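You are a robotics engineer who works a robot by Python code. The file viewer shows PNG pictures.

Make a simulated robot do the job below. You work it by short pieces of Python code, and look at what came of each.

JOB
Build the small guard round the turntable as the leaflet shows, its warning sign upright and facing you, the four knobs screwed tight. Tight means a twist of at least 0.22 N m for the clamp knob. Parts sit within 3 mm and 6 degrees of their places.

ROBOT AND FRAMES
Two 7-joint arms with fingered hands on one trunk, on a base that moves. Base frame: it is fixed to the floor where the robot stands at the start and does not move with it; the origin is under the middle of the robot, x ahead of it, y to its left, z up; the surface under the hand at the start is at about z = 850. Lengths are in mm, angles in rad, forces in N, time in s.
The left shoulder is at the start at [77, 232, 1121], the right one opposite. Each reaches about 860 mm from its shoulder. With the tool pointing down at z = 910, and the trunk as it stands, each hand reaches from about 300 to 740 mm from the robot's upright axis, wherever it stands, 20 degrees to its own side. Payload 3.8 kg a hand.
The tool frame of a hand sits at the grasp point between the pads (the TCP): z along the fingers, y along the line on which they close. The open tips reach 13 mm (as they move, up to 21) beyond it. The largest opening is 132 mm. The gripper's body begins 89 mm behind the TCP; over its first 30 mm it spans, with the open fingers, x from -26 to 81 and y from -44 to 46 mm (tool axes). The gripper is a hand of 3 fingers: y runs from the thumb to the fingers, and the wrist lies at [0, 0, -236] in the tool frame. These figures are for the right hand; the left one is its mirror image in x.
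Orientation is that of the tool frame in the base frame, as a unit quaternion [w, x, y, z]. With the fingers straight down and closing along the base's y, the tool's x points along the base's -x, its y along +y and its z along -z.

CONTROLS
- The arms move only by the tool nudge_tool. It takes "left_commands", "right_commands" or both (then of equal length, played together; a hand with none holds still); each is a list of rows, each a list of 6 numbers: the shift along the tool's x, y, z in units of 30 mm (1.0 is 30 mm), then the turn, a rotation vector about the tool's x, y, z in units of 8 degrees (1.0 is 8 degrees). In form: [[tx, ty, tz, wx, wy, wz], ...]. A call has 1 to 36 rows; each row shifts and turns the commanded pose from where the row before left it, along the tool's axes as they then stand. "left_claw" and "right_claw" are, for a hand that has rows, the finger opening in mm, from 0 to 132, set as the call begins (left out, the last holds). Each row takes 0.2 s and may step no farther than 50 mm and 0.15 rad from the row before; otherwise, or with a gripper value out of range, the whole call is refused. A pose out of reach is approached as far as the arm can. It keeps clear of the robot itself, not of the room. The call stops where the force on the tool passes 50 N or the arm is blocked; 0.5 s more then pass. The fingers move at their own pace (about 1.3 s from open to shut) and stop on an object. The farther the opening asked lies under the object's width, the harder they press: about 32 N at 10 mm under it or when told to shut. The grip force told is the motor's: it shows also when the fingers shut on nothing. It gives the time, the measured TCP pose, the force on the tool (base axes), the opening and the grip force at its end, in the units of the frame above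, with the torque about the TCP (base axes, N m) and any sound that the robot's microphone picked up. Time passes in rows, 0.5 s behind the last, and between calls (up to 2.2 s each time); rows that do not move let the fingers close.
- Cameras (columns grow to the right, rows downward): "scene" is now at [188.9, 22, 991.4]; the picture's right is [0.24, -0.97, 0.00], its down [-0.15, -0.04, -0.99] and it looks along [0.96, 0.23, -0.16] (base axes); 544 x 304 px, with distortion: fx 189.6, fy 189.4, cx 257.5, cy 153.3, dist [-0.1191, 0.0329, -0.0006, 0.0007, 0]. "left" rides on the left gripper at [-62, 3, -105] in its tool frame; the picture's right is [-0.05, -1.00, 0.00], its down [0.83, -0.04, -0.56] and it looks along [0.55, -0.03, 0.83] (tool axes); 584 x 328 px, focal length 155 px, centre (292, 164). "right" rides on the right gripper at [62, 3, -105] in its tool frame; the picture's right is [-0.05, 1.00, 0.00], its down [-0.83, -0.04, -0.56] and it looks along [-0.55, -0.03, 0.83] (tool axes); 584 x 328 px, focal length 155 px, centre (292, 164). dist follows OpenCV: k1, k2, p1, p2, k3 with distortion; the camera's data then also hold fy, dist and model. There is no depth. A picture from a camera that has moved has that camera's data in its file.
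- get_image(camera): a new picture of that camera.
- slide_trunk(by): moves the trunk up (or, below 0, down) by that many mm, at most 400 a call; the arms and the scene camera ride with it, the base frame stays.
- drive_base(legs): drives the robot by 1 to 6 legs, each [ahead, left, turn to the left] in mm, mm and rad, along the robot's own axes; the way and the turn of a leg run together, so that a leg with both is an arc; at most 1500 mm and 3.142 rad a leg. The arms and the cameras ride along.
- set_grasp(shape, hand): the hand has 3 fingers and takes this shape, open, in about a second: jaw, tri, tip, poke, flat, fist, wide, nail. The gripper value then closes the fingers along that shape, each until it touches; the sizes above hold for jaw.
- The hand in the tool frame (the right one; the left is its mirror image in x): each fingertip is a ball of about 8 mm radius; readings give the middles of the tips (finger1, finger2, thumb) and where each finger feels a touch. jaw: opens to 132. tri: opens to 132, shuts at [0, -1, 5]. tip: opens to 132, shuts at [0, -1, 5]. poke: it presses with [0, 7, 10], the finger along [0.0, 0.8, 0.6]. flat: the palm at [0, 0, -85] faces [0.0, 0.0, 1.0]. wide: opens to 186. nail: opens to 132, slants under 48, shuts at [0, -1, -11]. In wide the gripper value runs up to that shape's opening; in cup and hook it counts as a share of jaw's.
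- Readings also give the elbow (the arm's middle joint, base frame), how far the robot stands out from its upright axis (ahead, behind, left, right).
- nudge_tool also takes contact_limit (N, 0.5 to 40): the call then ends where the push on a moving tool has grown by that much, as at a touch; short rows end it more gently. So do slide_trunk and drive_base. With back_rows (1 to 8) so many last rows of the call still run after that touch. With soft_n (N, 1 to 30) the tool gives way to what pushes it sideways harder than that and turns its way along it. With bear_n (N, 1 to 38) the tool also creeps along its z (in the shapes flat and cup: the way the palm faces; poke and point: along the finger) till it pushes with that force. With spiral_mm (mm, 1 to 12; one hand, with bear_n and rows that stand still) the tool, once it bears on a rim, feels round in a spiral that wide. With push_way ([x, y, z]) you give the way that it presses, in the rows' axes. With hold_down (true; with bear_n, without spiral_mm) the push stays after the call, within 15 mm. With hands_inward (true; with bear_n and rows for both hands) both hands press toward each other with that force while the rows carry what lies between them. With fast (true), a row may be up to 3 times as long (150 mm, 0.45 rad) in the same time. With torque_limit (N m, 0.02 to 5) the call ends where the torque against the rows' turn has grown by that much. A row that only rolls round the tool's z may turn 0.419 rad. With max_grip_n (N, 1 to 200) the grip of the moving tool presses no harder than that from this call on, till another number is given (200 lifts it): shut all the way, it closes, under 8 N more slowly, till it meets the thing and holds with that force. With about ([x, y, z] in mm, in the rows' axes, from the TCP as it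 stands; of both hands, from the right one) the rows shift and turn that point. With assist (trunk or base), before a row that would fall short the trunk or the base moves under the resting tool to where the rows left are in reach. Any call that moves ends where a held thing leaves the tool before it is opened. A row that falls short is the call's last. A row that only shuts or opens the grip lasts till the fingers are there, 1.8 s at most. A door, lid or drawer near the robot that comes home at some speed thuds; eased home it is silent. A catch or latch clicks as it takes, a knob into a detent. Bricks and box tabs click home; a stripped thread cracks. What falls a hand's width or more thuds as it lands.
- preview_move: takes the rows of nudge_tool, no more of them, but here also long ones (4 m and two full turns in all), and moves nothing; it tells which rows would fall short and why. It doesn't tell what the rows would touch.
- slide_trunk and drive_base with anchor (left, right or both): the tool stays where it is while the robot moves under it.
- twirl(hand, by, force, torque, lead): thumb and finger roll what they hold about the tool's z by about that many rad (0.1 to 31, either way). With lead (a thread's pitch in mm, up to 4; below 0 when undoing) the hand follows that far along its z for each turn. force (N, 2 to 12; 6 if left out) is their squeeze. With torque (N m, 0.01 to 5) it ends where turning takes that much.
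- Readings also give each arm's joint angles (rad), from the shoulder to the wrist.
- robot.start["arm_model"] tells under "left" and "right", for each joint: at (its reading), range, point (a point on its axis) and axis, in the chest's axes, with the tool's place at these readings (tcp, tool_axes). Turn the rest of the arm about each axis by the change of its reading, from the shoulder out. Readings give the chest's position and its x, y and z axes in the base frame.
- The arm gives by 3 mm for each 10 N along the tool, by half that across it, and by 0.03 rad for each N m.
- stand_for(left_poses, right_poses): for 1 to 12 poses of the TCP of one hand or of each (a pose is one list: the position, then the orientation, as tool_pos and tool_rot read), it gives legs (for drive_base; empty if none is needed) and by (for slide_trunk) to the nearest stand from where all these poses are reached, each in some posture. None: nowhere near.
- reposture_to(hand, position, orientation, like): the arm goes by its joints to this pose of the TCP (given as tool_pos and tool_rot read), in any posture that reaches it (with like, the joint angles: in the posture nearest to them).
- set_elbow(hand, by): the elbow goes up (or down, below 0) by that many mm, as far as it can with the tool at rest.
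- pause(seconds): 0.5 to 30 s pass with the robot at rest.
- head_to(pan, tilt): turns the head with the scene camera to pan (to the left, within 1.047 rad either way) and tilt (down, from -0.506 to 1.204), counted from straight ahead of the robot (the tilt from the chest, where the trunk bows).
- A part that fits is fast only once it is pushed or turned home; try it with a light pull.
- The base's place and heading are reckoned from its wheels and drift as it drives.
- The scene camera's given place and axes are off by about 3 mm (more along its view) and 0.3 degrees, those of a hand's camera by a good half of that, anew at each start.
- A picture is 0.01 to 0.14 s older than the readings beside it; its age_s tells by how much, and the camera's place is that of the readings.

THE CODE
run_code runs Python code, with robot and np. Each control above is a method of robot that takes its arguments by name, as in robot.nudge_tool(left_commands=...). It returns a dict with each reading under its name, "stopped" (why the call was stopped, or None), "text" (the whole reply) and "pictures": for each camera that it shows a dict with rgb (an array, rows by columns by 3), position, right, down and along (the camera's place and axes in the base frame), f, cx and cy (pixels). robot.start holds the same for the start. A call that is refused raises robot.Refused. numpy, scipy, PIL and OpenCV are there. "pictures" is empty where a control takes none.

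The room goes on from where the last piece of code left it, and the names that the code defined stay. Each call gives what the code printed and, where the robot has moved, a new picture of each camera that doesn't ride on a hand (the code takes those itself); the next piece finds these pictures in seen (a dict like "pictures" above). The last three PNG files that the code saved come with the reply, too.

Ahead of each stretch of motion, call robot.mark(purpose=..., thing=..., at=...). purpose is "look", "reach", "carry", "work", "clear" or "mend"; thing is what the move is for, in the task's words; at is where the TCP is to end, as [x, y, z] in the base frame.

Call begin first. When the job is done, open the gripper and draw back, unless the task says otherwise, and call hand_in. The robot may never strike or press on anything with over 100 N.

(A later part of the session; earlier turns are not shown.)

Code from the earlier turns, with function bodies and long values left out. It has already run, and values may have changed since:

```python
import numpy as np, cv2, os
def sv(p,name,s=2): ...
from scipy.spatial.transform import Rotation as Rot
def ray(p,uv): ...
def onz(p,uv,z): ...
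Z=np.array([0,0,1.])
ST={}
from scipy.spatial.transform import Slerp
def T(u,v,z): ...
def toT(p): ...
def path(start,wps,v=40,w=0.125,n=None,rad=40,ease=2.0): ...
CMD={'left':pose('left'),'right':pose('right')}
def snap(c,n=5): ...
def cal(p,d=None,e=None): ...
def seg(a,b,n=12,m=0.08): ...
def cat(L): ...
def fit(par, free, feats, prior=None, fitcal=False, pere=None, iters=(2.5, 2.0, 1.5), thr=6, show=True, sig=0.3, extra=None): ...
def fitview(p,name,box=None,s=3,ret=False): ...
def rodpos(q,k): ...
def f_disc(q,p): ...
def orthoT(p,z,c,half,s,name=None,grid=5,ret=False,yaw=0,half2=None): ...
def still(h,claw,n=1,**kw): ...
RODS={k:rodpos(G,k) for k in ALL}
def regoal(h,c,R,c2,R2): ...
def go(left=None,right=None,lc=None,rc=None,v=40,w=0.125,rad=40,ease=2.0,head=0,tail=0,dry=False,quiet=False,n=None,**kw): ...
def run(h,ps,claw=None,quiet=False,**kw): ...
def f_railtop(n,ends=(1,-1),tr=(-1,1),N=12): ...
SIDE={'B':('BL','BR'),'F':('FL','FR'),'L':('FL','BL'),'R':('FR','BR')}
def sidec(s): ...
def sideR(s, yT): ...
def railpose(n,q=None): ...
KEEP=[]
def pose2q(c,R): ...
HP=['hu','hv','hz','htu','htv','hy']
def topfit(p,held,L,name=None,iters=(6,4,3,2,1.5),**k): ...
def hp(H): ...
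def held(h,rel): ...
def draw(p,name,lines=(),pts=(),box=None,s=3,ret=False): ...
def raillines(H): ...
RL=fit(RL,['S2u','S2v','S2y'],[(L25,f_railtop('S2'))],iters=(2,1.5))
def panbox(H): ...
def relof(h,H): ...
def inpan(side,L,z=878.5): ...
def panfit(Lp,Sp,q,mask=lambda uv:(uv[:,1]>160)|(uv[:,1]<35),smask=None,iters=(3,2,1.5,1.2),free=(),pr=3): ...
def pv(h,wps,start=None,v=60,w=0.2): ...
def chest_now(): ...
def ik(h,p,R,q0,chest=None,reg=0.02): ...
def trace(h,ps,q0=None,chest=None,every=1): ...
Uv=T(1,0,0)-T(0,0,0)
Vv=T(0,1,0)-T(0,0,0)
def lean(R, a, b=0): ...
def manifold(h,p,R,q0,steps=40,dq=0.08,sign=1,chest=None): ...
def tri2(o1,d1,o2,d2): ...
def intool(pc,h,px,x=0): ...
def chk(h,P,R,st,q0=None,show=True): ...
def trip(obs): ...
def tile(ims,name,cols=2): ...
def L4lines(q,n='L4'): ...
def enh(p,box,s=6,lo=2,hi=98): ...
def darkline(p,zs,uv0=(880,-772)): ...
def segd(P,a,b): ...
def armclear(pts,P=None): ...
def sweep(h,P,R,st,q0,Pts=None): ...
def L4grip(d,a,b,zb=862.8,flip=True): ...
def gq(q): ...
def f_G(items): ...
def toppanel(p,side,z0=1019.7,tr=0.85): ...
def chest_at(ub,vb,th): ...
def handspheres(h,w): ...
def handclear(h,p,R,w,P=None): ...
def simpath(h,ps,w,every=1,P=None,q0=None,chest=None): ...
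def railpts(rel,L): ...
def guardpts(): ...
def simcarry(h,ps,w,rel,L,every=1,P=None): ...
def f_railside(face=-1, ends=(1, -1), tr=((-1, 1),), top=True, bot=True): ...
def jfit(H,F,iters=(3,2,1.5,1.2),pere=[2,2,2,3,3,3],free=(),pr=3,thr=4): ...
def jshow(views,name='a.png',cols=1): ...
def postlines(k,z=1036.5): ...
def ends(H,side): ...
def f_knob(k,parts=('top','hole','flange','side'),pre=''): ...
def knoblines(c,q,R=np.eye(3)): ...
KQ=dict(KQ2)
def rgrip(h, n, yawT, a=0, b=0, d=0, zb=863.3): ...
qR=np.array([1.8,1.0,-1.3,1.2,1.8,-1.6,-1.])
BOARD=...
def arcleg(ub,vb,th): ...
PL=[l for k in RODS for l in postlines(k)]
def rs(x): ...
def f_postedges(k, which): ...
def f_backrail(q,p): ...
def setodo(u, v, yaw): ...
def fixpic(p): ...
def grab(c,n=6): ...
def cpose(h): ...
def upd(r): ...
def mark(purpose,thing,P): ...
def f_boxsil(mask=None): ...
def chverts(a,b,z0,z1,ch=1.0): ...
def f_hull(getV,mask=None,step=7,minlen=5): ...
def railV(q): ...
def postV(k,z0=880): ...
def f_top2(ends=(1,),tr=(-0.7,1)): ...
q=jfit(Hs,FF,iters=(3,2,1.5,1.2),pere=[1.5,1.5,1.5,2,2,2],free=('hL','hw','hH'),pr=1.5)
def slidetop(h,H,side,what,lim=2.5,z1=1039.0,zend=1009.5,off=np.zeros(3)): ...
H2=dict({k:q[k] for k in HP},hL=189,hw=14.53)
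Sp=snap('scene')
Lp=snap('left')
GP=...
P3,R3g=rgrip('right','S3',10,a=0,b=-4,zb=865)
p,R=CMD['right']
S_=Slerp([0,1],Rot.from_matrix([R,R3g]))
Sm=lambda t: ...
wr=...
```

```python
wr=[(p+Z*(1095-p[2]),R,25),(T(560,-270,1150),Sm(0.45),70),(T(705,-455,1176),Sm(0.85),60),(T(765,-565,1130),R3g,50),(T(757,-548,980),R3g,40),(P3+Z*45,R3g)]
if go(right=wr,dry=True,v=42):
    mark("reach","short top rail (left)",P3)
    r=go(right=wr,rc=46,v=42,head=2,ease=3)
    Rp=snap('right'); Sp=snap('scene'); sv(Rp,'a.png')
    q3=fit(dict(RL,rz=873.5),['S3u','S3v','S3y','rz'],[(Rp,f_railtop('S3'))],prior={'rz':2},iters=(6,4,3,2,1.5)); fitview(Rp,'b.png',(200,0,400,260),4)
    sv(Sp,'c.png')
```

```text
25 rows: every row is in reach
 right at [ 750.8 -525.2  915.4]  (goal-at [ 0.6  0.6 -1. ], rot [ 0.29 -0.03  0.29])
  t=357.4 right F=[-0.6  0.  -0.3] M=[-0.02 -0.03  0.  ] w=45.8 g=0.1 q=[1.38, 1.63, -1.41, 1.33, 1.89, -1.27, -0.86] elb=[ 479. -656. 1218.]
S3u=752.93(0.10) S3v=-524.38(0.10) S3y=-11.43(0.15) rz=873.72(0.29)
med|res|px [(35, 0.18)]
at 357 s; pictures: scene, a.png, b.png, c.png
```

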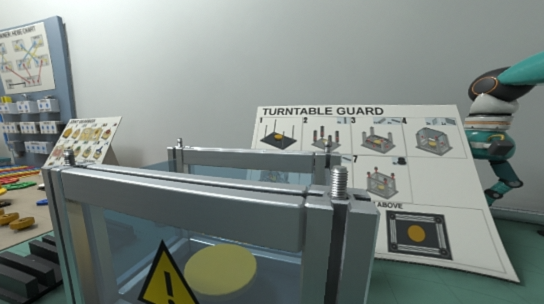

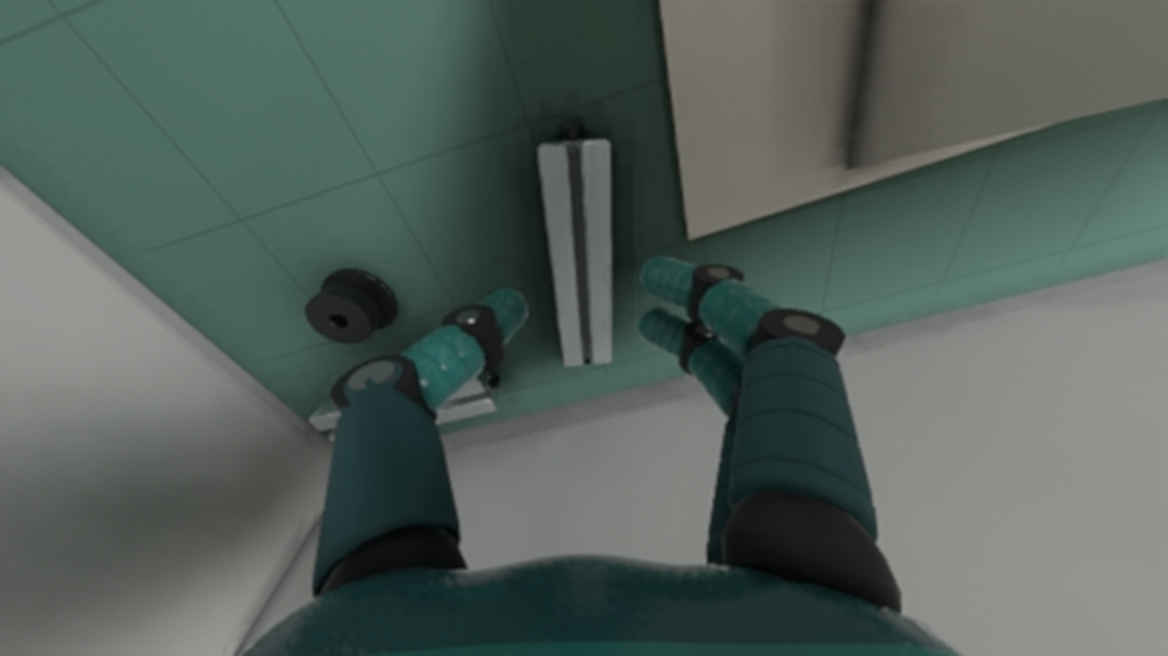

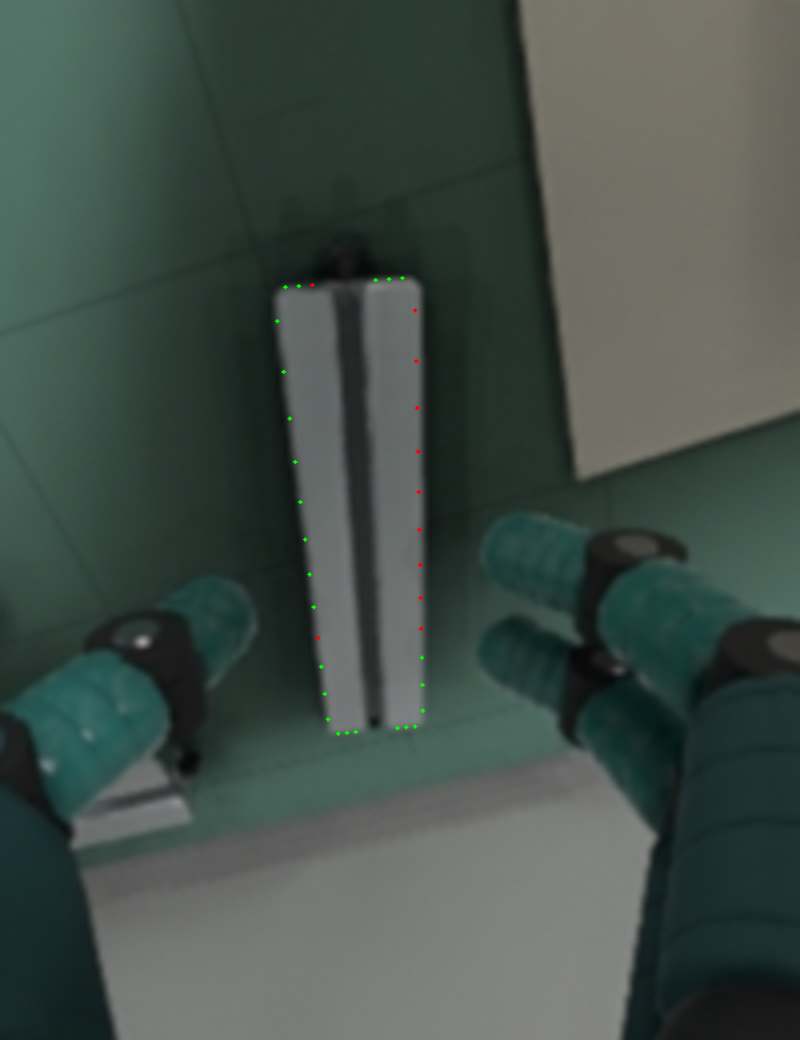

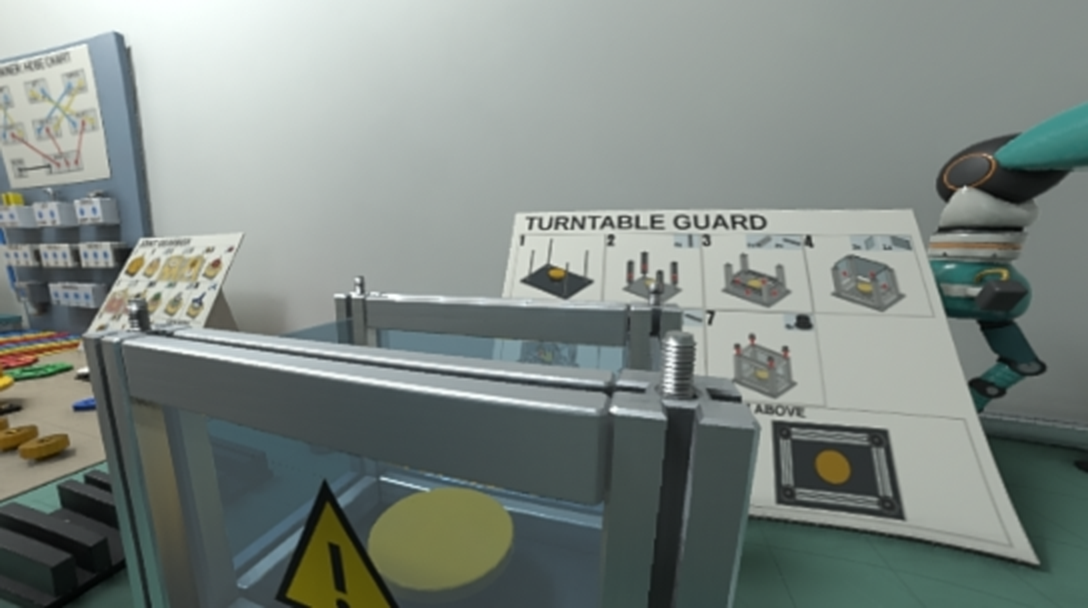

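```python
q3=fit(dict(q3,rw=14.95),['S3u','S3v','S3y','rz'],[(Rp,f_railtop('S3'))],prior={'rz':2},iters=(2,1.5))
RL.update({k:q3[k] for k in ('S3u','S3v','S3y')})
c=toT(onz(cal(Rp),(169.7,160.3),874.5)); KQ.update(K4u=c[0],K4v=c[1])
qk=fit(dict(KQ,kz=874.5),['K4u','K4v'],[(Rp,f_knob('K4',('top','topn','hole')))],iters=(3,2,1.5),thr=2); KQ.update(K4u=qk['K4u'],K4v=qk['K4v'])
o=toT(cal(Rp)['position'])
for px in [(159,257.5),(140,291),(119,326)]:
    d=toT(np.array(ray(cal(Rp),px)).reshape(-1)); print([(v,round(o[0]+d[0]/d[1]*(v-o[1]),1)) for v in (-775,-782,-790)])
RpS3=Rp
P3,R3g=rgrip('right','S3',10,a=0,b=-4,zb=865)
mark("reach","short top rail (left)",P3)
r=go(right=[(P3+Z*22,R3g,5),(P3,R3g)],v=6,ease=1.5,contact_limit=4)
if not r['stopped']:
    r=still('right',14)
    Rp=snap('right')
    c,Rr=railpose('S3'); H3=topfit(Rp,(c+Z*0.5,Rr),119.6,name='b.png',ends=(1,-1),tr=(-1,1))
```

```text
S3u=752.97(0.12) S3v=-524.04(0.08) S3y=-11.87(0.14) rz=873.73(0.27)
med|res|px [(36, 0.14)]
K4u=739.95(0.10) K4v=-654.00(0.09)
med|res|px [(34, 0.11)]
[(-775, np.float64(882.4)), (-782, np.float64(887.6)), (-790, np.float64(893.6))]
[(-775, np.float64(884.6)), (-782, np.float64(889.9)), (-790, np.float64(896.0))]
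[(-775, np.float64(885.0)), (-782, np.float64(890.4)), (-790, np.float64(896.5))]
 right at [ 752.9 -523.6  870.1]  (goal-at [ 0.1 -0.4 -0.8], rot [ 0.2  -0.06  0.25])
  t=359.9 right F=[0.1 1.3 0.5] M=[ 0.01  0.04 -0.03] w=45.8 g=0.0 q=[1.3, 1.57, -1.42, 1.29, 1.89, -1.18, -0.88] elb=[ 491. -652. 1199.]
  t=361.0 right F=[-0.6 -0.4 -0.3] M=[ 0.01 -0.01  0.02] w=27.9 g=32.1 q=[1.3, 1.57, -1.42, 1.29, 1.89, -1.18, -0.88] elb=[ 491. -652. 1199.]
    > left_mean force: [-0.06, 0.01, -0.06]
    > right_mean force: [0.02, 0.03, 0.07]
    > right_touch: [[11.4, 16.6, 3.4], [-11.9, 15.5, 4.5], [0.1, -14.2, 2.8]]
   tips [[11.8, 20.8, 5.2], [-12.6, 21.1, 5.0], [0.5, -20.1, 3.5]]
hu=750.86(0.14) hv=-522.68(0.24) hz=856.60(0.26) htu=2.64(0.30) htv=0.72(0.69) hy=-11.89(0.08)
med|res|px [(52, 0.12)]
at 361 s; pictures: scene, b.png
```

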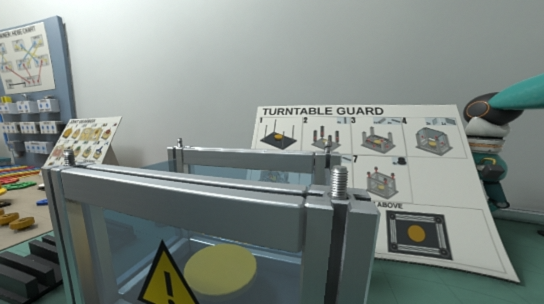

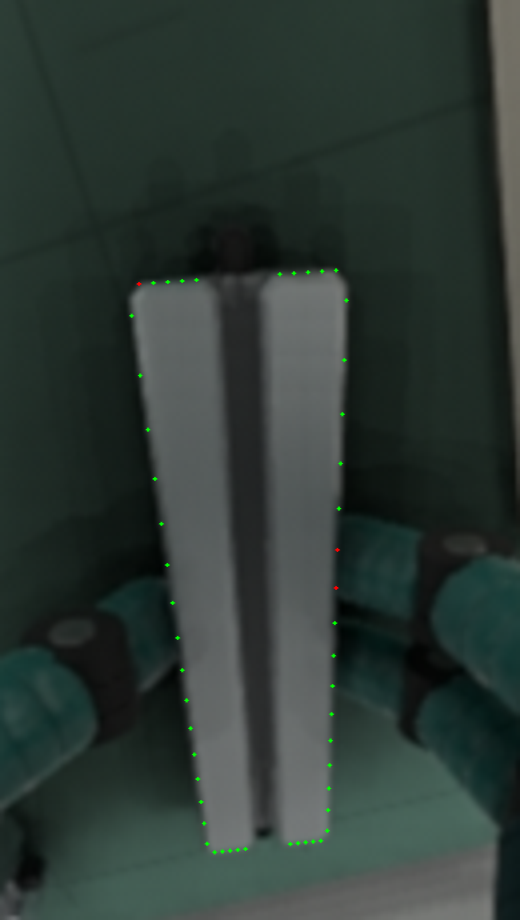

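```python
c,Rr=railpose('S3'); H3=dict(pose2q(c+Vv*0.9-Z*0.7,Rr),hL=119.4,hw=14.9,hH=23); rel3=relof('right',H3)
c,Rh=hp(H3); g=regoal('right',c,Rh,sidec('L')+Z*1060,sideR('L',H3['hy'])); print(toT(g[0]))
p,R=CMD['right']; S_=Slerp([0,1],Rot.from_matrix([R,g[1]])); Sm=lambda t:S_(t).as_matrix()
wr=[(p+Z*60-Vv*8,R,30),(T(765,-570,1150),R,50),(T(700,-440,1190),Sm(0.3),60),(T(520,-150,1135),Sm(0.8),80),(g[0]+Z*22,g[1],20),g]
simcarry('right',path(CMD['right'],wr,42,0.125),30,rel3,119,2)
go(right=wr,dry=True,v=42)
```

```text
[ 413.13754638   16.2422693  1079.31200303]
0 [ 753. -525.  880.] err 0 hand {'obs': 40, 'back': 86, 'right': 191, 'table': 15} handG 328 arm 44 part: leaf 99 guard 336 back 63 right 230
2 [ 754. -535.  951.] err 0 hand {'obs': 41, 'back': 85, 'right': 181, 'table': 85} handG 339 arm 59 part: leaf 74 guard 345 back 62 right 219
4 [ 758. -549. 1031.] err 0 hand {'obs': 56, 'back': 81, 'right': 167, 'table': 165} handG 368 arm 109 part: leaf 62 guard 359 back 57 right 205
6 [ 763. -563. 1111.] err 0 hand {'obs': 68, 'back': 77, 'right': 154, 'table': 246} handG 399 arm 180 part: leaf 71 guard 377 back 53 right 192
8 [ 740. -519. 1166.] err 0 hand {'obs': 51, 'back': 99, 'right': 197, 'table': 300} handG 369 arm 208 part: leaf 47 guard 343 back 76 right 237
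10 [ 703. -449. 1183.] err 0 hand {'obs': 55, 'back': 135, 'right': 267, 'table': 317} handG 306 arm 214 part: leaf 49 guard 278 back 113 right 310
12 [ 662. -379. 1178.] err 0 hand {'obs': 59, 'back': 176, 'right': 337, 'table': 313} handG 236 arm 214 part: leaf 44 guard 207 back 154 right 381
14 [ 620. -310. 1165.] err 0 hand {'obs': 78, 'back': 218, 'right': 405, 'table': 300} handG 169 arm 213 part: leaf 37 guard 141 back 197 right 451
16 [ 577. -242. 1152.] err 0 hand {'obs': 107, 'back': 261, 'right': 473, 'table': 287} handG 118 arm 215 part: leaf 63 guard 89 back 239 right 521
18 [ 535. -174. 1139.] err 0 hand {'obs': 137, 'back': 303, 'right': 542, 'table': 274} handG 85 arm 209 part: leaf 92 guard 72 back 282 right 591
20 [ 492. -106. 1126.] err 0 hand {'obs': 166, 'back': 346, 'right': 609, 'table': 260} handG 77 arm 210 part: leaf 121 guard 72 back 326 right 660
22 [ 448.  -38. 1112.] err 0 hand {'obs': 199, 'back': 389, 'right': 677, 'table': 247} handG 64 arm 221 part: leaf 152 guard 58 back 369 right 729
24 [ 414.   15. 1089.] err 0 hand {'obs': 228, 'back': 423, 'right': 731, 'table': 224} handG 59 arm 231 part: leaf 177 guard 27 back 404 right 782
25 [ 413.   16. 1079.] err 0 hand {'obs': 223, 'back': 424, 'right': 731, 'table': 214} handG 49 arm 227 part: leaf 173 guard 20 back 404 right 783
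26 rows: every row is in reach
at 361 s; pictures: scene
```

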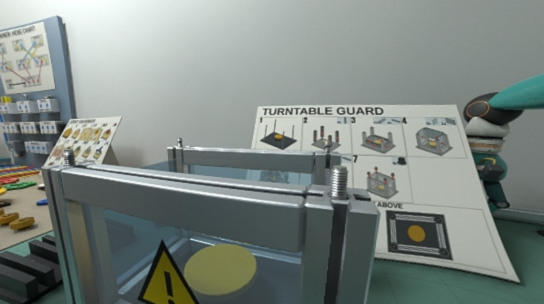

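```python
g=regoal('right',c,Rh,sidec('L')+Z*1044.5,sideR('L',H3['hy']))
wr=[(p+Z*60-Vv*8,R,30),(T(765,-570,1150),R,50),(T(700,-440,1190),Sm(0.3),60),(T(520,-150,1138),Sm(0.8),80),(g[0]+Z*42,g[1],22),g]
if go(right=wr,dry=True,v=40,ease=4):
    mark("carry","short top rail (left)",g[0]-Z*32)
    r=go(right=wr,v=40,ease=4)
    Sp=snap('scene'); Rp=snap('right'); Lp=snap('left')
    H=dict(pose2q(*held('right',rel3)),hL=119.4,hw=14.9,hH=23); print(H)
    draw(cal(Sp),'a.png',raillines(H),box=(30,100,230,200),s=7); draw(cal(Rp),'b.png',raillines(H)+PL,box=(200,0,400,260),s=4); draw(cal(Lp),'c.png',raillines(H)+PL,box=(440,0,584,170),s=6)
```

```text
29 rows: every row is in reach
 right at [ 413.7   17.4 1063.5]  (goal-at [-0.5 -1.2  0.3], rot [0.19 0.22 0.19])
  t=367.1 right F=[-0.4 -0.2 -1.2] M=[ 0.   -0.02 -0.03] w=27.9 g=31.9 q=[2.05, 0.49, -1.31, 1.43, 1.83, -1.55, 0.34] elb=[ 485. -286. 1279.]
    > right_touch: [[12.2, 15.7, 4.1], [-12.2, 15.9, 3.8], [0.0, -13.5, 3.3]]
{'hu': np.float64(413.8012116944516), 'hv': np.float64(17.93179886723878), 'hz': np.float64(1044.456187211672), 'htu': np.float64(-0.23651168849772894), 'htv': np.float64(-0.014929016245548337), 'hy': np.float64(0.3900843513554276), 'hL': 119.4, 'hw': 14.9, 'hH': 23}
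at 367 s; pictures: scene, a.png, b.png, c.png
```

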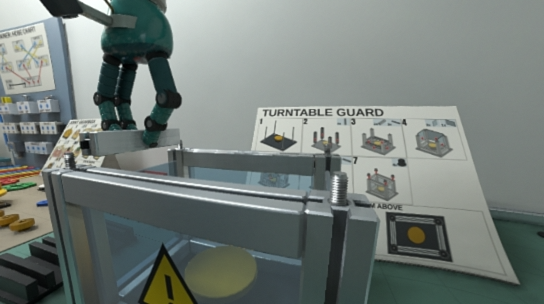

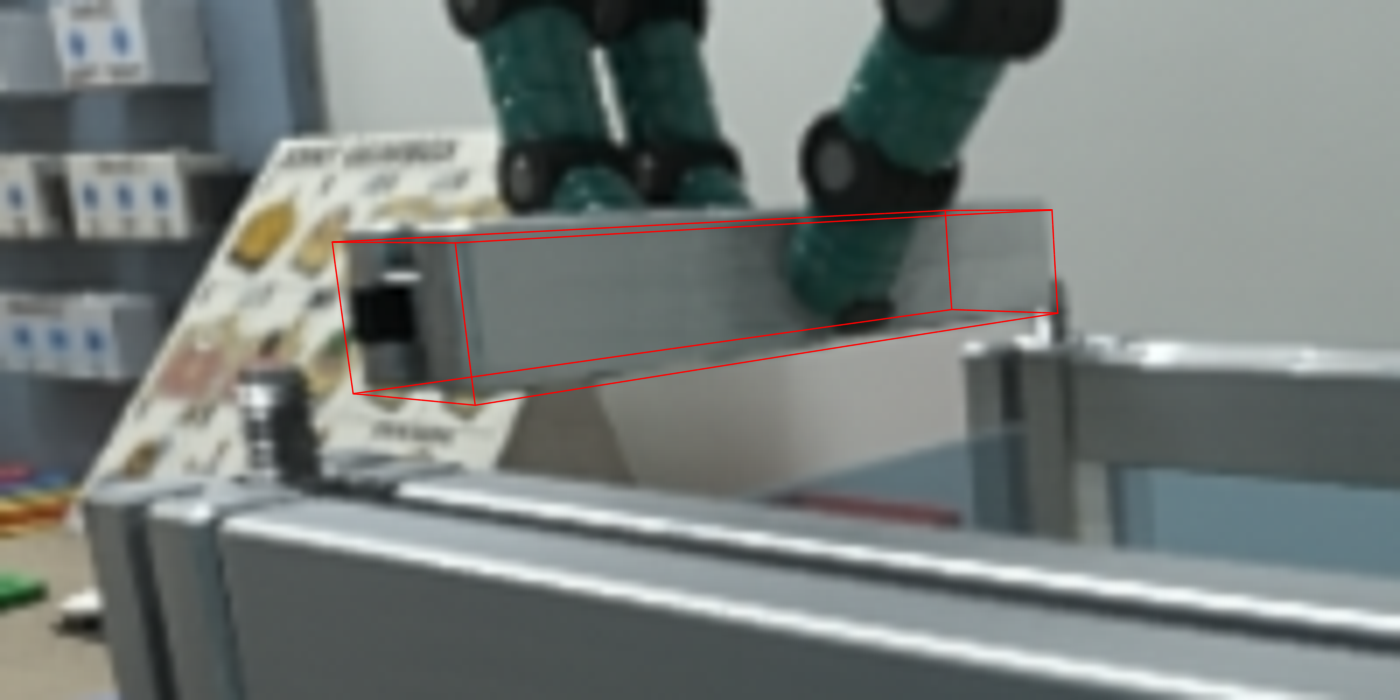

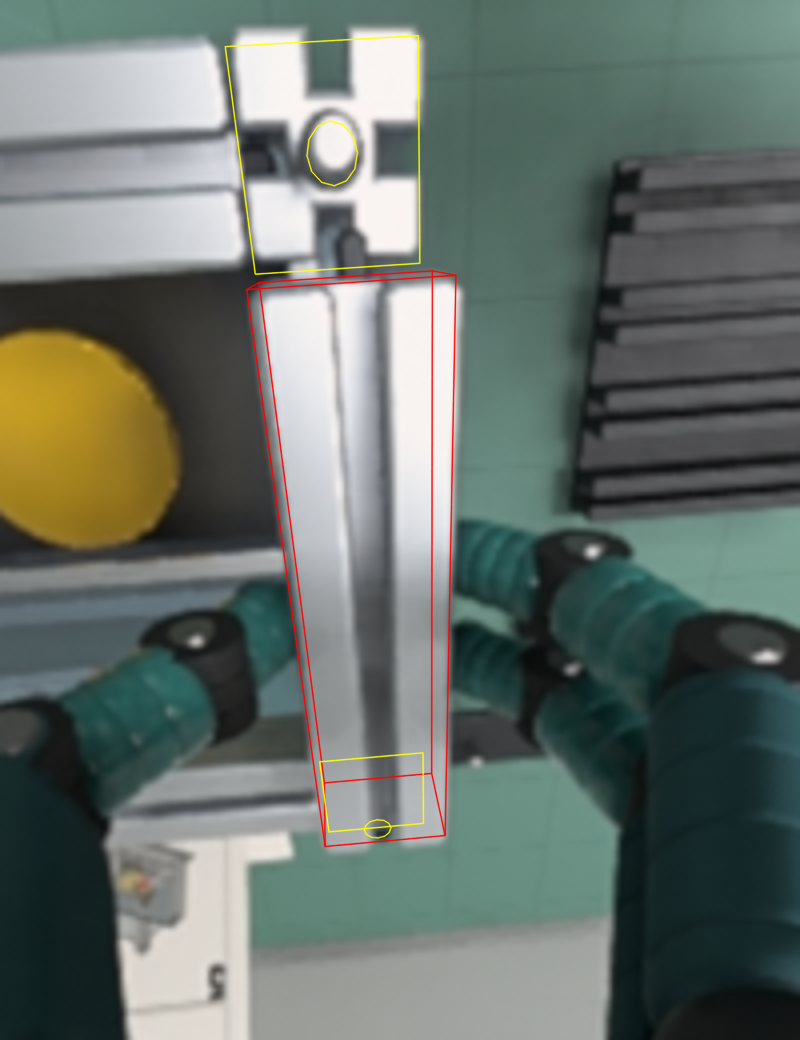

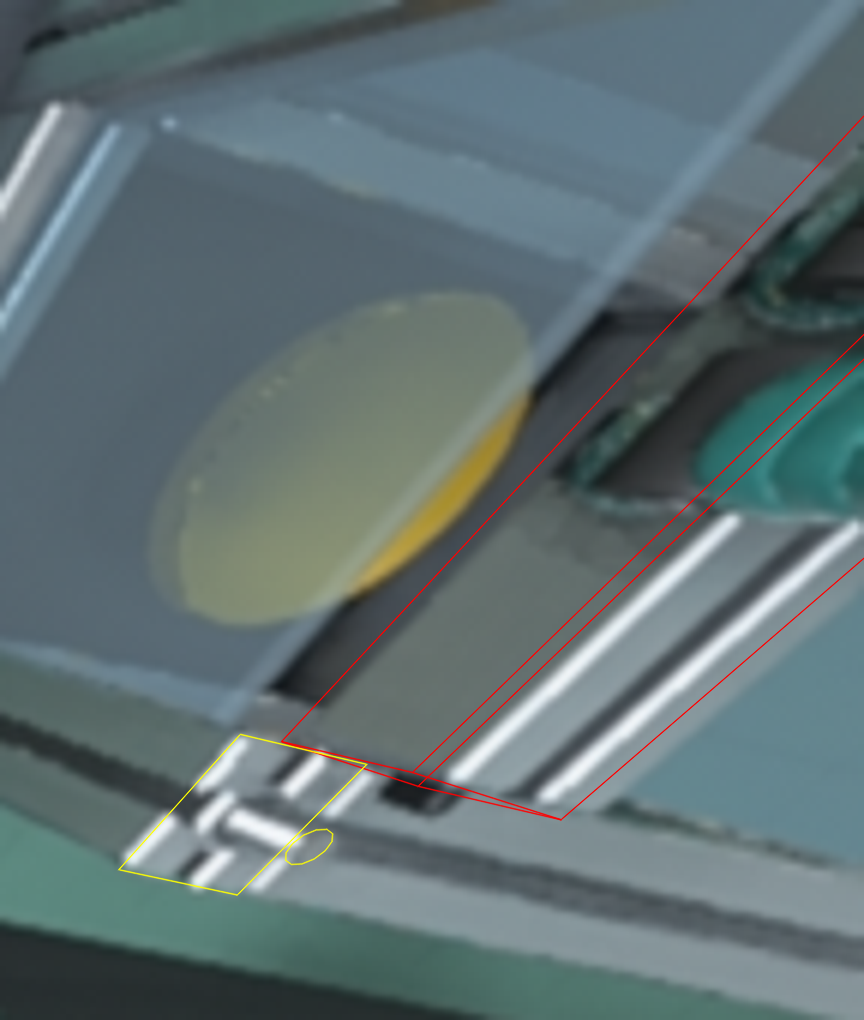

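```python
def f_toprail(side,t0,t1,hw=14.6,zt=1035):
    def f(q,p):
        a,b=rodpos(q,SIDE[side][0]),rodpos(q,SIDE[side][1]); e=(b-a)/np.linalg.norm(b-a); n=np.cross(Z,e)
        return cat([seg(a+e*t0+n*hw*s_+Z*zt,a+e*t1+n*hw*s_+Z*zt,8,0) for s_ in (1,-1)])
    KEEP.append(f); return f
print(SIDE)
Hs=dict(H,hz=H['hz']+1.7,hu=H['hu']+0.5,hw=14.8)
FF=[(Sp,f_hull(postV('FR'),lambda uv,X:(X[:,2]>985)&(uv[:,0]>345)&~((X[:,2]>1030)&(abs(uv[:,0]-338)<12)),4)),(Sp,f_hull(postV('FL'),lambda uv,X:(X[:,2]>935)&(X[:,2]<1032)&(uv[:,0]<70),10)),
    (Sp,f_hull(postV('BL'),lambda uv,X:(X[:,2]>1021)&(X[:,2]<1036)&(uv[:,0]<172),3)),
    (Sp,f_hull(railV,lambda uv,X:~((uv[:,0]>100)&(uv[:,0]<168)&(uv[:,1]<135))&~((uv[:,0]>144)&(uv[:,0]<160)),6)),
    (Rp,f_top2((1,-1),(-1,1))),(Rp,f_G([('FL','top',0,0)])),(Rp,f_disc),
    (Lp,f_hull(postV('FL'),lambda uv,X:(X[:,2]>900)&(uv[:,1]>128)&(uv[:,0]<482),8)),(Lp,f_disc),(Lp,f_hull(railV,lambda uv,X:(uv[:,1]>84)&(uv[:,0]<580),6))]
q=jfit(Hs,FF,iters=(4,3,2,1.5,1.2),pere=[1.5,1.5,1.5,2,2,2],free=('hL','hw'),pr=2)
fitview(Sp,'a.png',(30,100,230,200),7); fitview(Rp,'b.png',(200,0,400,260),4); fitview(Lp,'c.png',(440,0,584,170),6); ends(q,'L')
```

```text
{'B': ('BL', 'BR'), 'F': ('FL', 'FR'), 'L': ('FL', 'BL'), 'R': ('FR', 'BR')}
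hu=414.98(0.18) hv=17.49(0.22) hz=1044.63(0.25) htu=-0.04(0.15) htv=0.93(0.48) hy=0.51(0.12) hL=119.40(0.27) hw=14.78(0.07)
med|res|px [(17, 0.1), (9, 0.14), (2, 0.44), (30, 0.37), (51, 0.16), (22, 0.48), (27, 0.13), (10, 0.07), (28, 0.13), (18, 0.41)]
 e scene [ 0.11  0.55 -0.01 -0.6  -0.35 -0.9 ]
 e right [-0.31 -0.39  1.99  1.2   0.17  2.17]
 e left [ 0.21  0.08  1.49 -0.96  0.48  0.28]
BL: du 1.5 dv 1.1 gap -1.6 zu 1044.7 | FL: du 2.2 dv 0.7 gap 2.2 zu 1044.6
at 367 s; pictures: a.png, b.png, c.png
```

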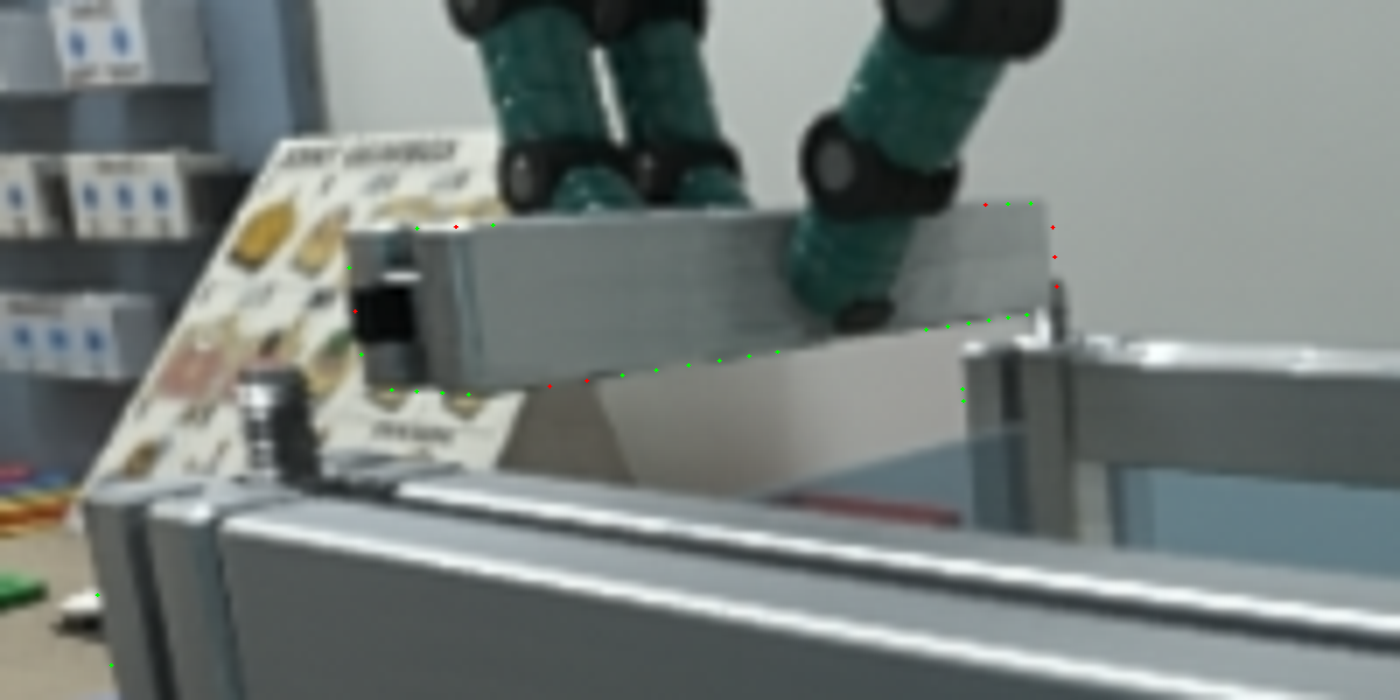

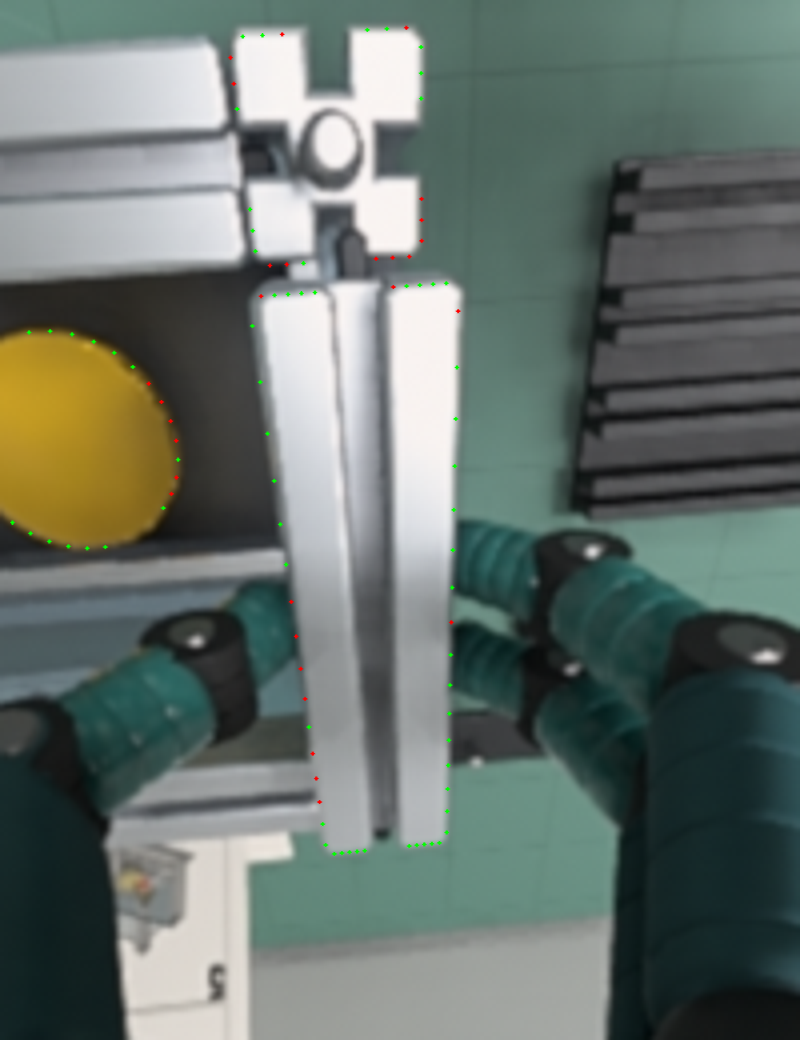

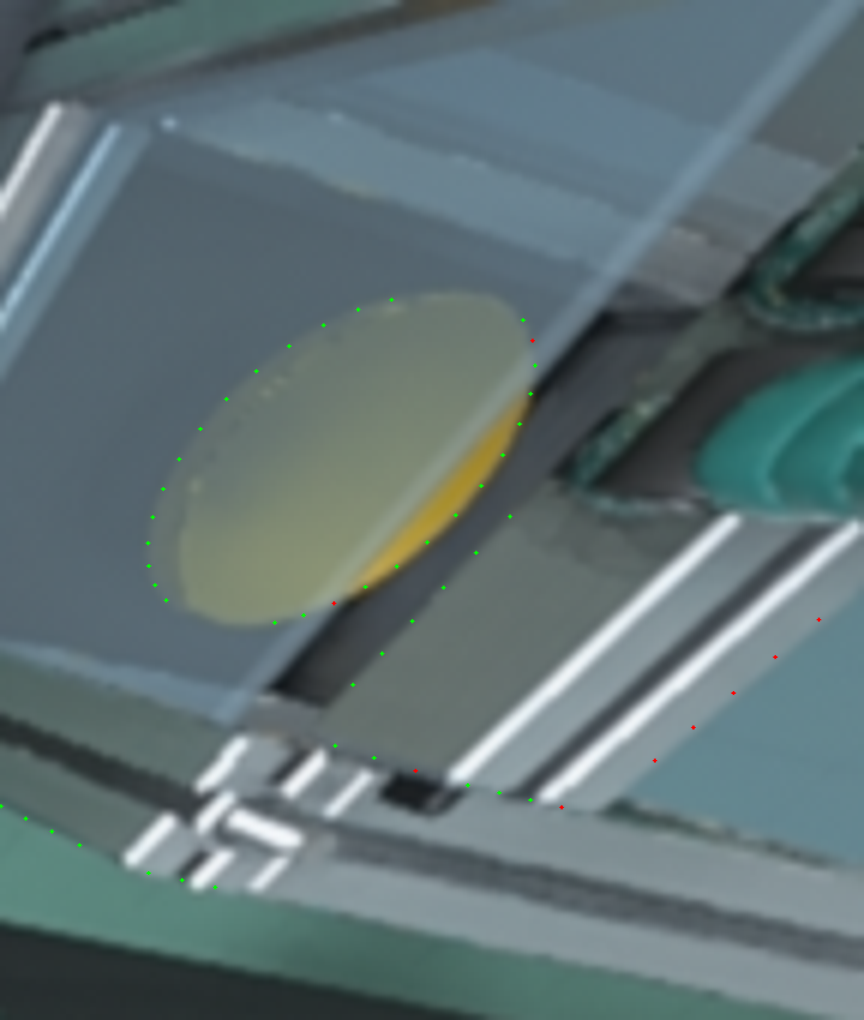

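```python
H3=dict({k:q[k] for k in HP},hL=119.4,hw=14.8,hH=23); H3.update(hu=414.7,hv=17.55,htv=0.6); rel3=relof('right',H3)
r,g2=slidetop('right',H3,'L','short top rail (left)',z1=1040)
Sp=snap('scene'); Rp=snap('right'); Lp=snap('left')
draw(cal(Sp),'a.png',[],box=(30,110,230,210),s=7); draw(cal(Rp),'b.png',[],box=(200,0,400,260),s=4); draw(cal(Lp),'c.png',[],box=(440,0,584,170),s=6)
```

```text
right at [ 411.4   16.4 1029.5]  (goal-at [ 0.7 -0.  -1.1], rot [ 0.28  0.12 -0.01])
  t=370.7 right F=[-0.2 -0.8  0.6] M=[-0.01 -0.04 -0.01] w=27.9 g=31.9 q=[1.99, 0.49, -1.34, 1.49, 1.78, -1.5, 0.37] elb=[ 493. -292. 1257.]
    > right_touch: [[11.7, 15.5, 4.0], [-12.3, 15.8, 4.4], [-0.2, -13.8, 2.9]]
    > stopped in row 15 (right hand): the force on the tool changed by as much as was asked; the commanded pose now lies on the row's line, as far along as the tool got
underside z ~ 1010.6
at 371 s; pictures: scene, a.png, b.png, c.png
```

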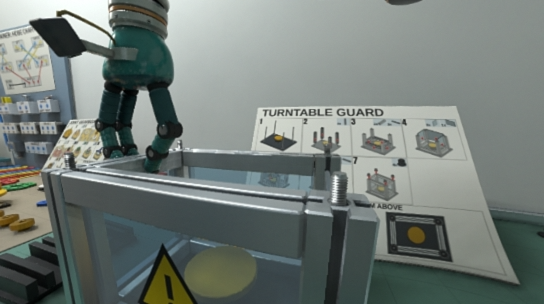

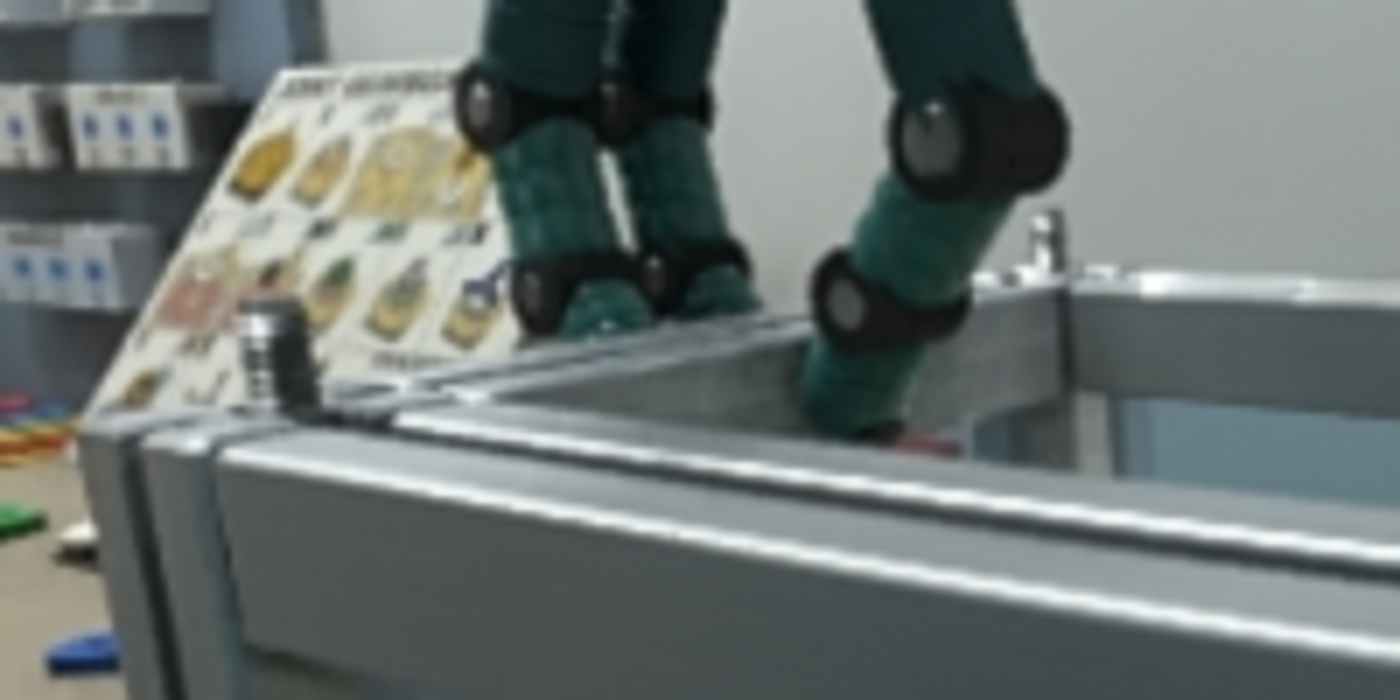

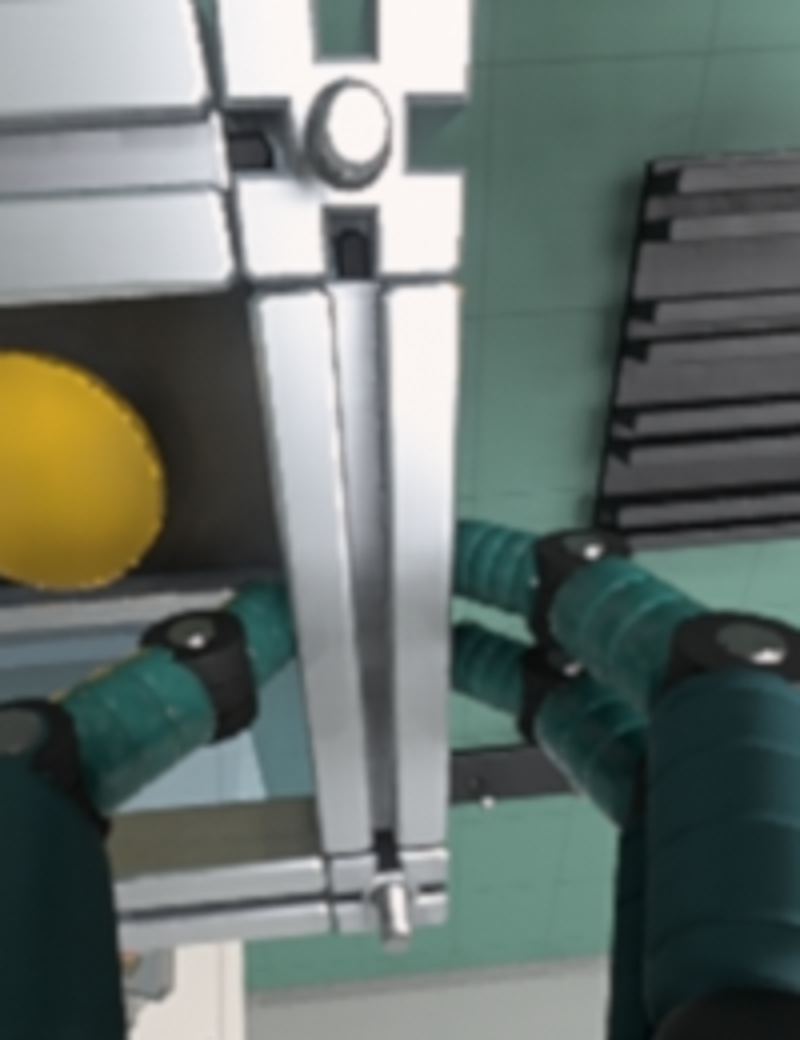

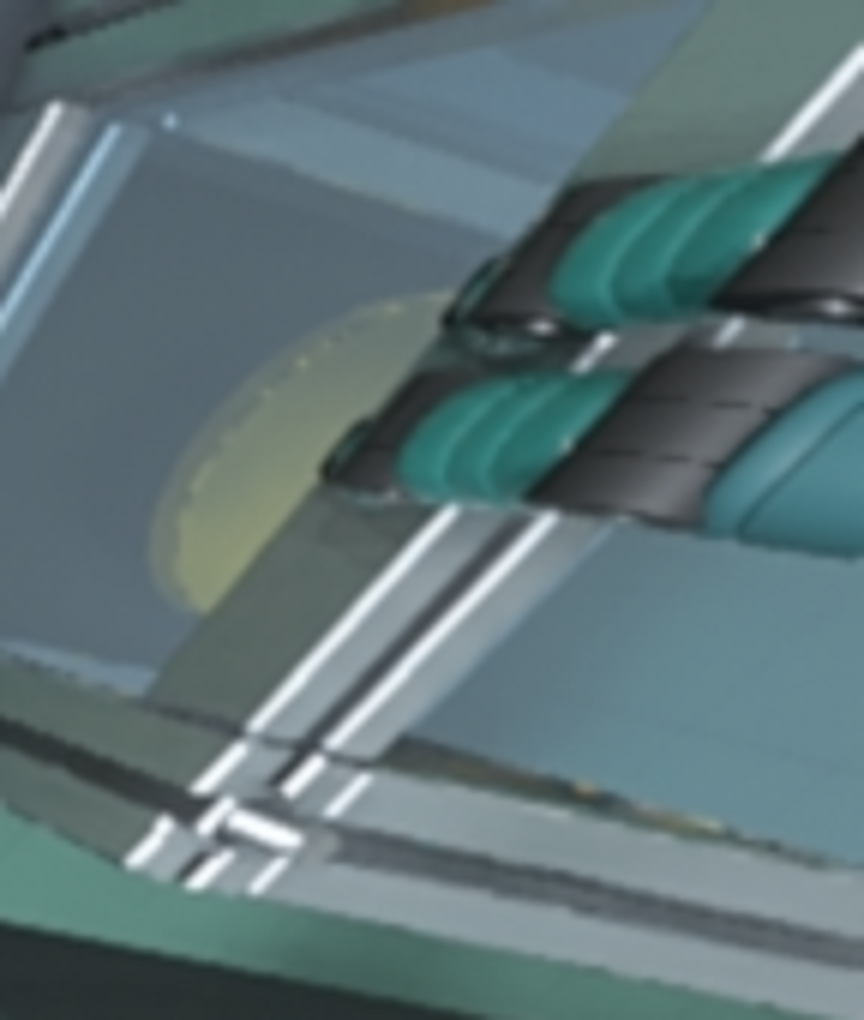

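```python
def knobpts(k):
    c=T(KQ[k+'u'],KQ[k+'v'],0); t=np.linspace(0,2*np.pi,36,endpoint=False)
    return np.array([c+[r*np.cos(a),r*np.sin(a),z] for r,z in((15.5,874),(15.5,868),(15.5,861),(8,874),(20,853.5)) for a in t])
def handclear(h,p,R,w,P=None):
    C,rr=handspheres(h,w); X=p+C@R.T; Xt=np.array([toT(x) for x in X]); P=BOARD if P is None else P
    dl=(np.linalg.norm(X[:,None]-P[None],axis=2).min(1)-rr)
    return dict(obs=round(dl.min()),back=round((889-Xt[:,0]-rr).min()),right=round((Xt[:,1]+782-rr).min()),table=round((Xt[:,2]-850.5-rr).min()))
tile([orthoT(RpS3,873.7,(790,-650),80,4,None,grid=10,ret=True,half2=100)],'a.png',1)
x,y,hd=ST['robot x, y, heading']; stB=(*toT(np.array([x,y,0]))[:2],np.degrees(hd)-21.2)
for yw,a,b,d in [(-68,-4,0,0),(-68,-2,8,-10),(-68,0,10,-12),(-68,0,10,-8),(111,-2,0,0),(111,-2,8,-8)]:
    P,R=rgrip('right','S4',yw,a,b,d,zb=865.5); qq,e,pts=chk('right',P,R,stB,qR,show=False)
    print(yw,a,b,d,'err %.0f'%e,qq.round(2),handclear('right',P,R,40,knobpts('K4')),toT(pts[3]).round(0))
```

```text
-68 -4 0 0 err 0 [ 1.27  1.47 -1.53  0.71  2.06 -1.21 -0.03] {'obs': 0, 'back': 23, 'right': 72, 'table': 4} [ 504. -631. 1178.]
-68 -2 8 -10 err 0 [ 1.31  1.43 -1.55  0.7   1.9  -1.25  0.05] {'obs': 5, 'back': 21, 'right': 79, 'table': 5} [ 511. -620. 1175.]
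-68 0 10 -12 err 0 [ 1.31  1.37 -1.52  0.61  1.85 -1.31  0.03] {'obs': 7, 'back': 19, 'right': 81, 'table': 3} [ 518. -606. 1167.]
-68 0 10 -8 err 0 [ 1.31  1.38 -1.53  0.63  1.85 -1.31  0.05] {'obs': 5, 'back': 19, 'right': 85, 'table': 3} [ 518. -607. 1168.]
111 -2 0 0 err 0 [ 1.45  1.4  -1.98  0.6   2.38 -1.2   3.  ] {'obs': 5, 'back': 16, 'right': 30, 'table': 4} [ 517. -607. 1185.]
111 -2 8 -8 err 5 [ 1.06  1.43 -1.03  0.78  1.58 -1.35 -3.  ] {'obs': 4, 'back': 16, 'right': 40, 'table': 3} [ 499. -638. 1154.]
at 371 s; pictures: a.png
```

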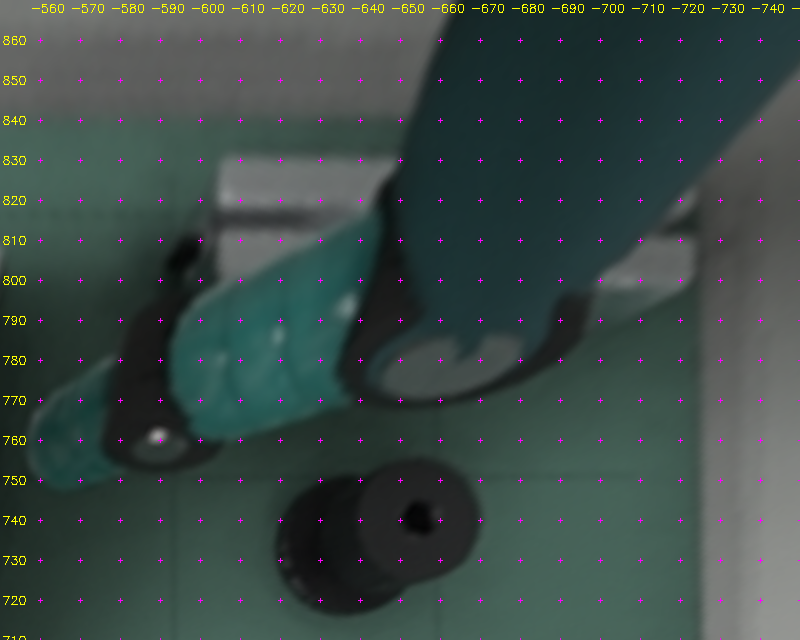

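```python
RL.update(S4u=814.5,S4v=-664.3,S4y=88.6)
P4,R4g=rgrip('right','S4',-68,-4,7,-4,zb=865.3)
p,R=CMD['right']; S_=Slerp([0,1],Rot.from_matrix([R,R4g])); Sm=lambda t:S_(t).as_matrix()
wr=[(p+Z*(1095-p[2]),R,25),(T(560,-230,1150),Sm(0.2),70),(T(705,-460,1178),Sm(0.5),60),(T(765,-620,1080),Sm(0.85),60),(T(803,-660,960),R4g,30),(P4+Z*45-Uv*2,R4g)]
simpath('right',path(CMD['right'],wr+[(P4,R4g)],42,0.125),42,2,P=np.vstack([BOARD,GP,knobpts('K4')]))
ok=go(right=wr,dry=True,v=42); pv('right',wr+[(P4,R4g)]);
```

```text
0 [ 411.   16. 1040.] err 0 j4 1.48 {'obs': 23, 'back': 431, 'right': 728, 'table': 173} arm 151 elb [ 493. -290. 1264.]
2 [ 424.   -5. 1100.] err 0 j4 1.48 {'obs': 61, 'back': 419, 'right': 707, 'table': 233} arm 207 elb [ 495. -311. 1294.]
4 [ 466.  -75. 1115.] err 0 j4 1.65 {'obs': 66, 'back': 378, 'right': 637, 'table': 249} arm 216 elb [ 519. -381. 1301.]
6 [ 509. -145. 1131.] err 0 j4 1.75 {'obs': 72, 'back': 338, 'right': 568, 'table': 265} arm 214 elb [ 528. -451. 1304.]
8 [ 551. -215. 1146.] err 0 j4 1.78 {'obs': 102, 'back': 297, 'right': 499, 'table': 280} arm 221 elb [ 522. -516. 1304.]
10 [ 595. -285. 1157.] err 0 j4 1.75 {'obs': 87, 'back': 252, 'right': 432, 'table': 291} arm 218 elb [ 507. -569. 1301.]
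12 [ 639. -355. 1165.] err 0 j4 1.66 {'obs': 55, 'back': 203, 'right': 367, 'table': 300} arm 210 elb [ 490. -607. 1298.]
14 [ 683. -426. 1173.] err 0 j4 1.50 {'obs': 46, 'back': 155, 'right': 302, 'table': 307} arm 207 elb [ 478. -629. 1295.]
16 [ 719. -498. 1154.] err 0 j4 1.38 {'obs': 33, 'back': 115, 'right': 239, 'table': 289} arm 187 elb [ 467. -648. 1287.]
18 [ 745. -566. 1113.] err 0 j4 1.28 {'obs': 87, 'back': 86, 'right': 180, 'table': 248} arm 166 elb [ 458. -665. 1277.]
20 [ 769. -620. 1064.] err 0 j4 1.14 {'obs': 84, 'back': 61, 'right': 127, 'table': 198} arm 159 elb [ 461. -666. 1264.]
22 [ 793. -650.  990.] err 0 j4 0.99 {'obs': 101, 'back': 37, 'right': 99, 'table': 124} arm 152 elb [ 480. -653. 1240.]
24 [ 812. -667.  911.] err 0 j4 0.79 {'obs': 33, 'back': 19, 'right': 83, 'table': 45} arm 143 elb [ 502. -631. 1199.]
26 [ 814. -668.  870.] err 0 j4 0.71 {'obs': 5, 'back': 16, 'right': 82, 'table': 4} arm 136 elb [ 509. -622. 1175.]
26 rows: every row is in reach
18 rows: every row is in reach
right fingertips at the last pose, as now bent (base frame): [[1015.0, -333.0, 866.0], [1022.0, -356.0, 869.0], [981.0, -357.0, 866.0]]
at 371 s; pictures: scene
```

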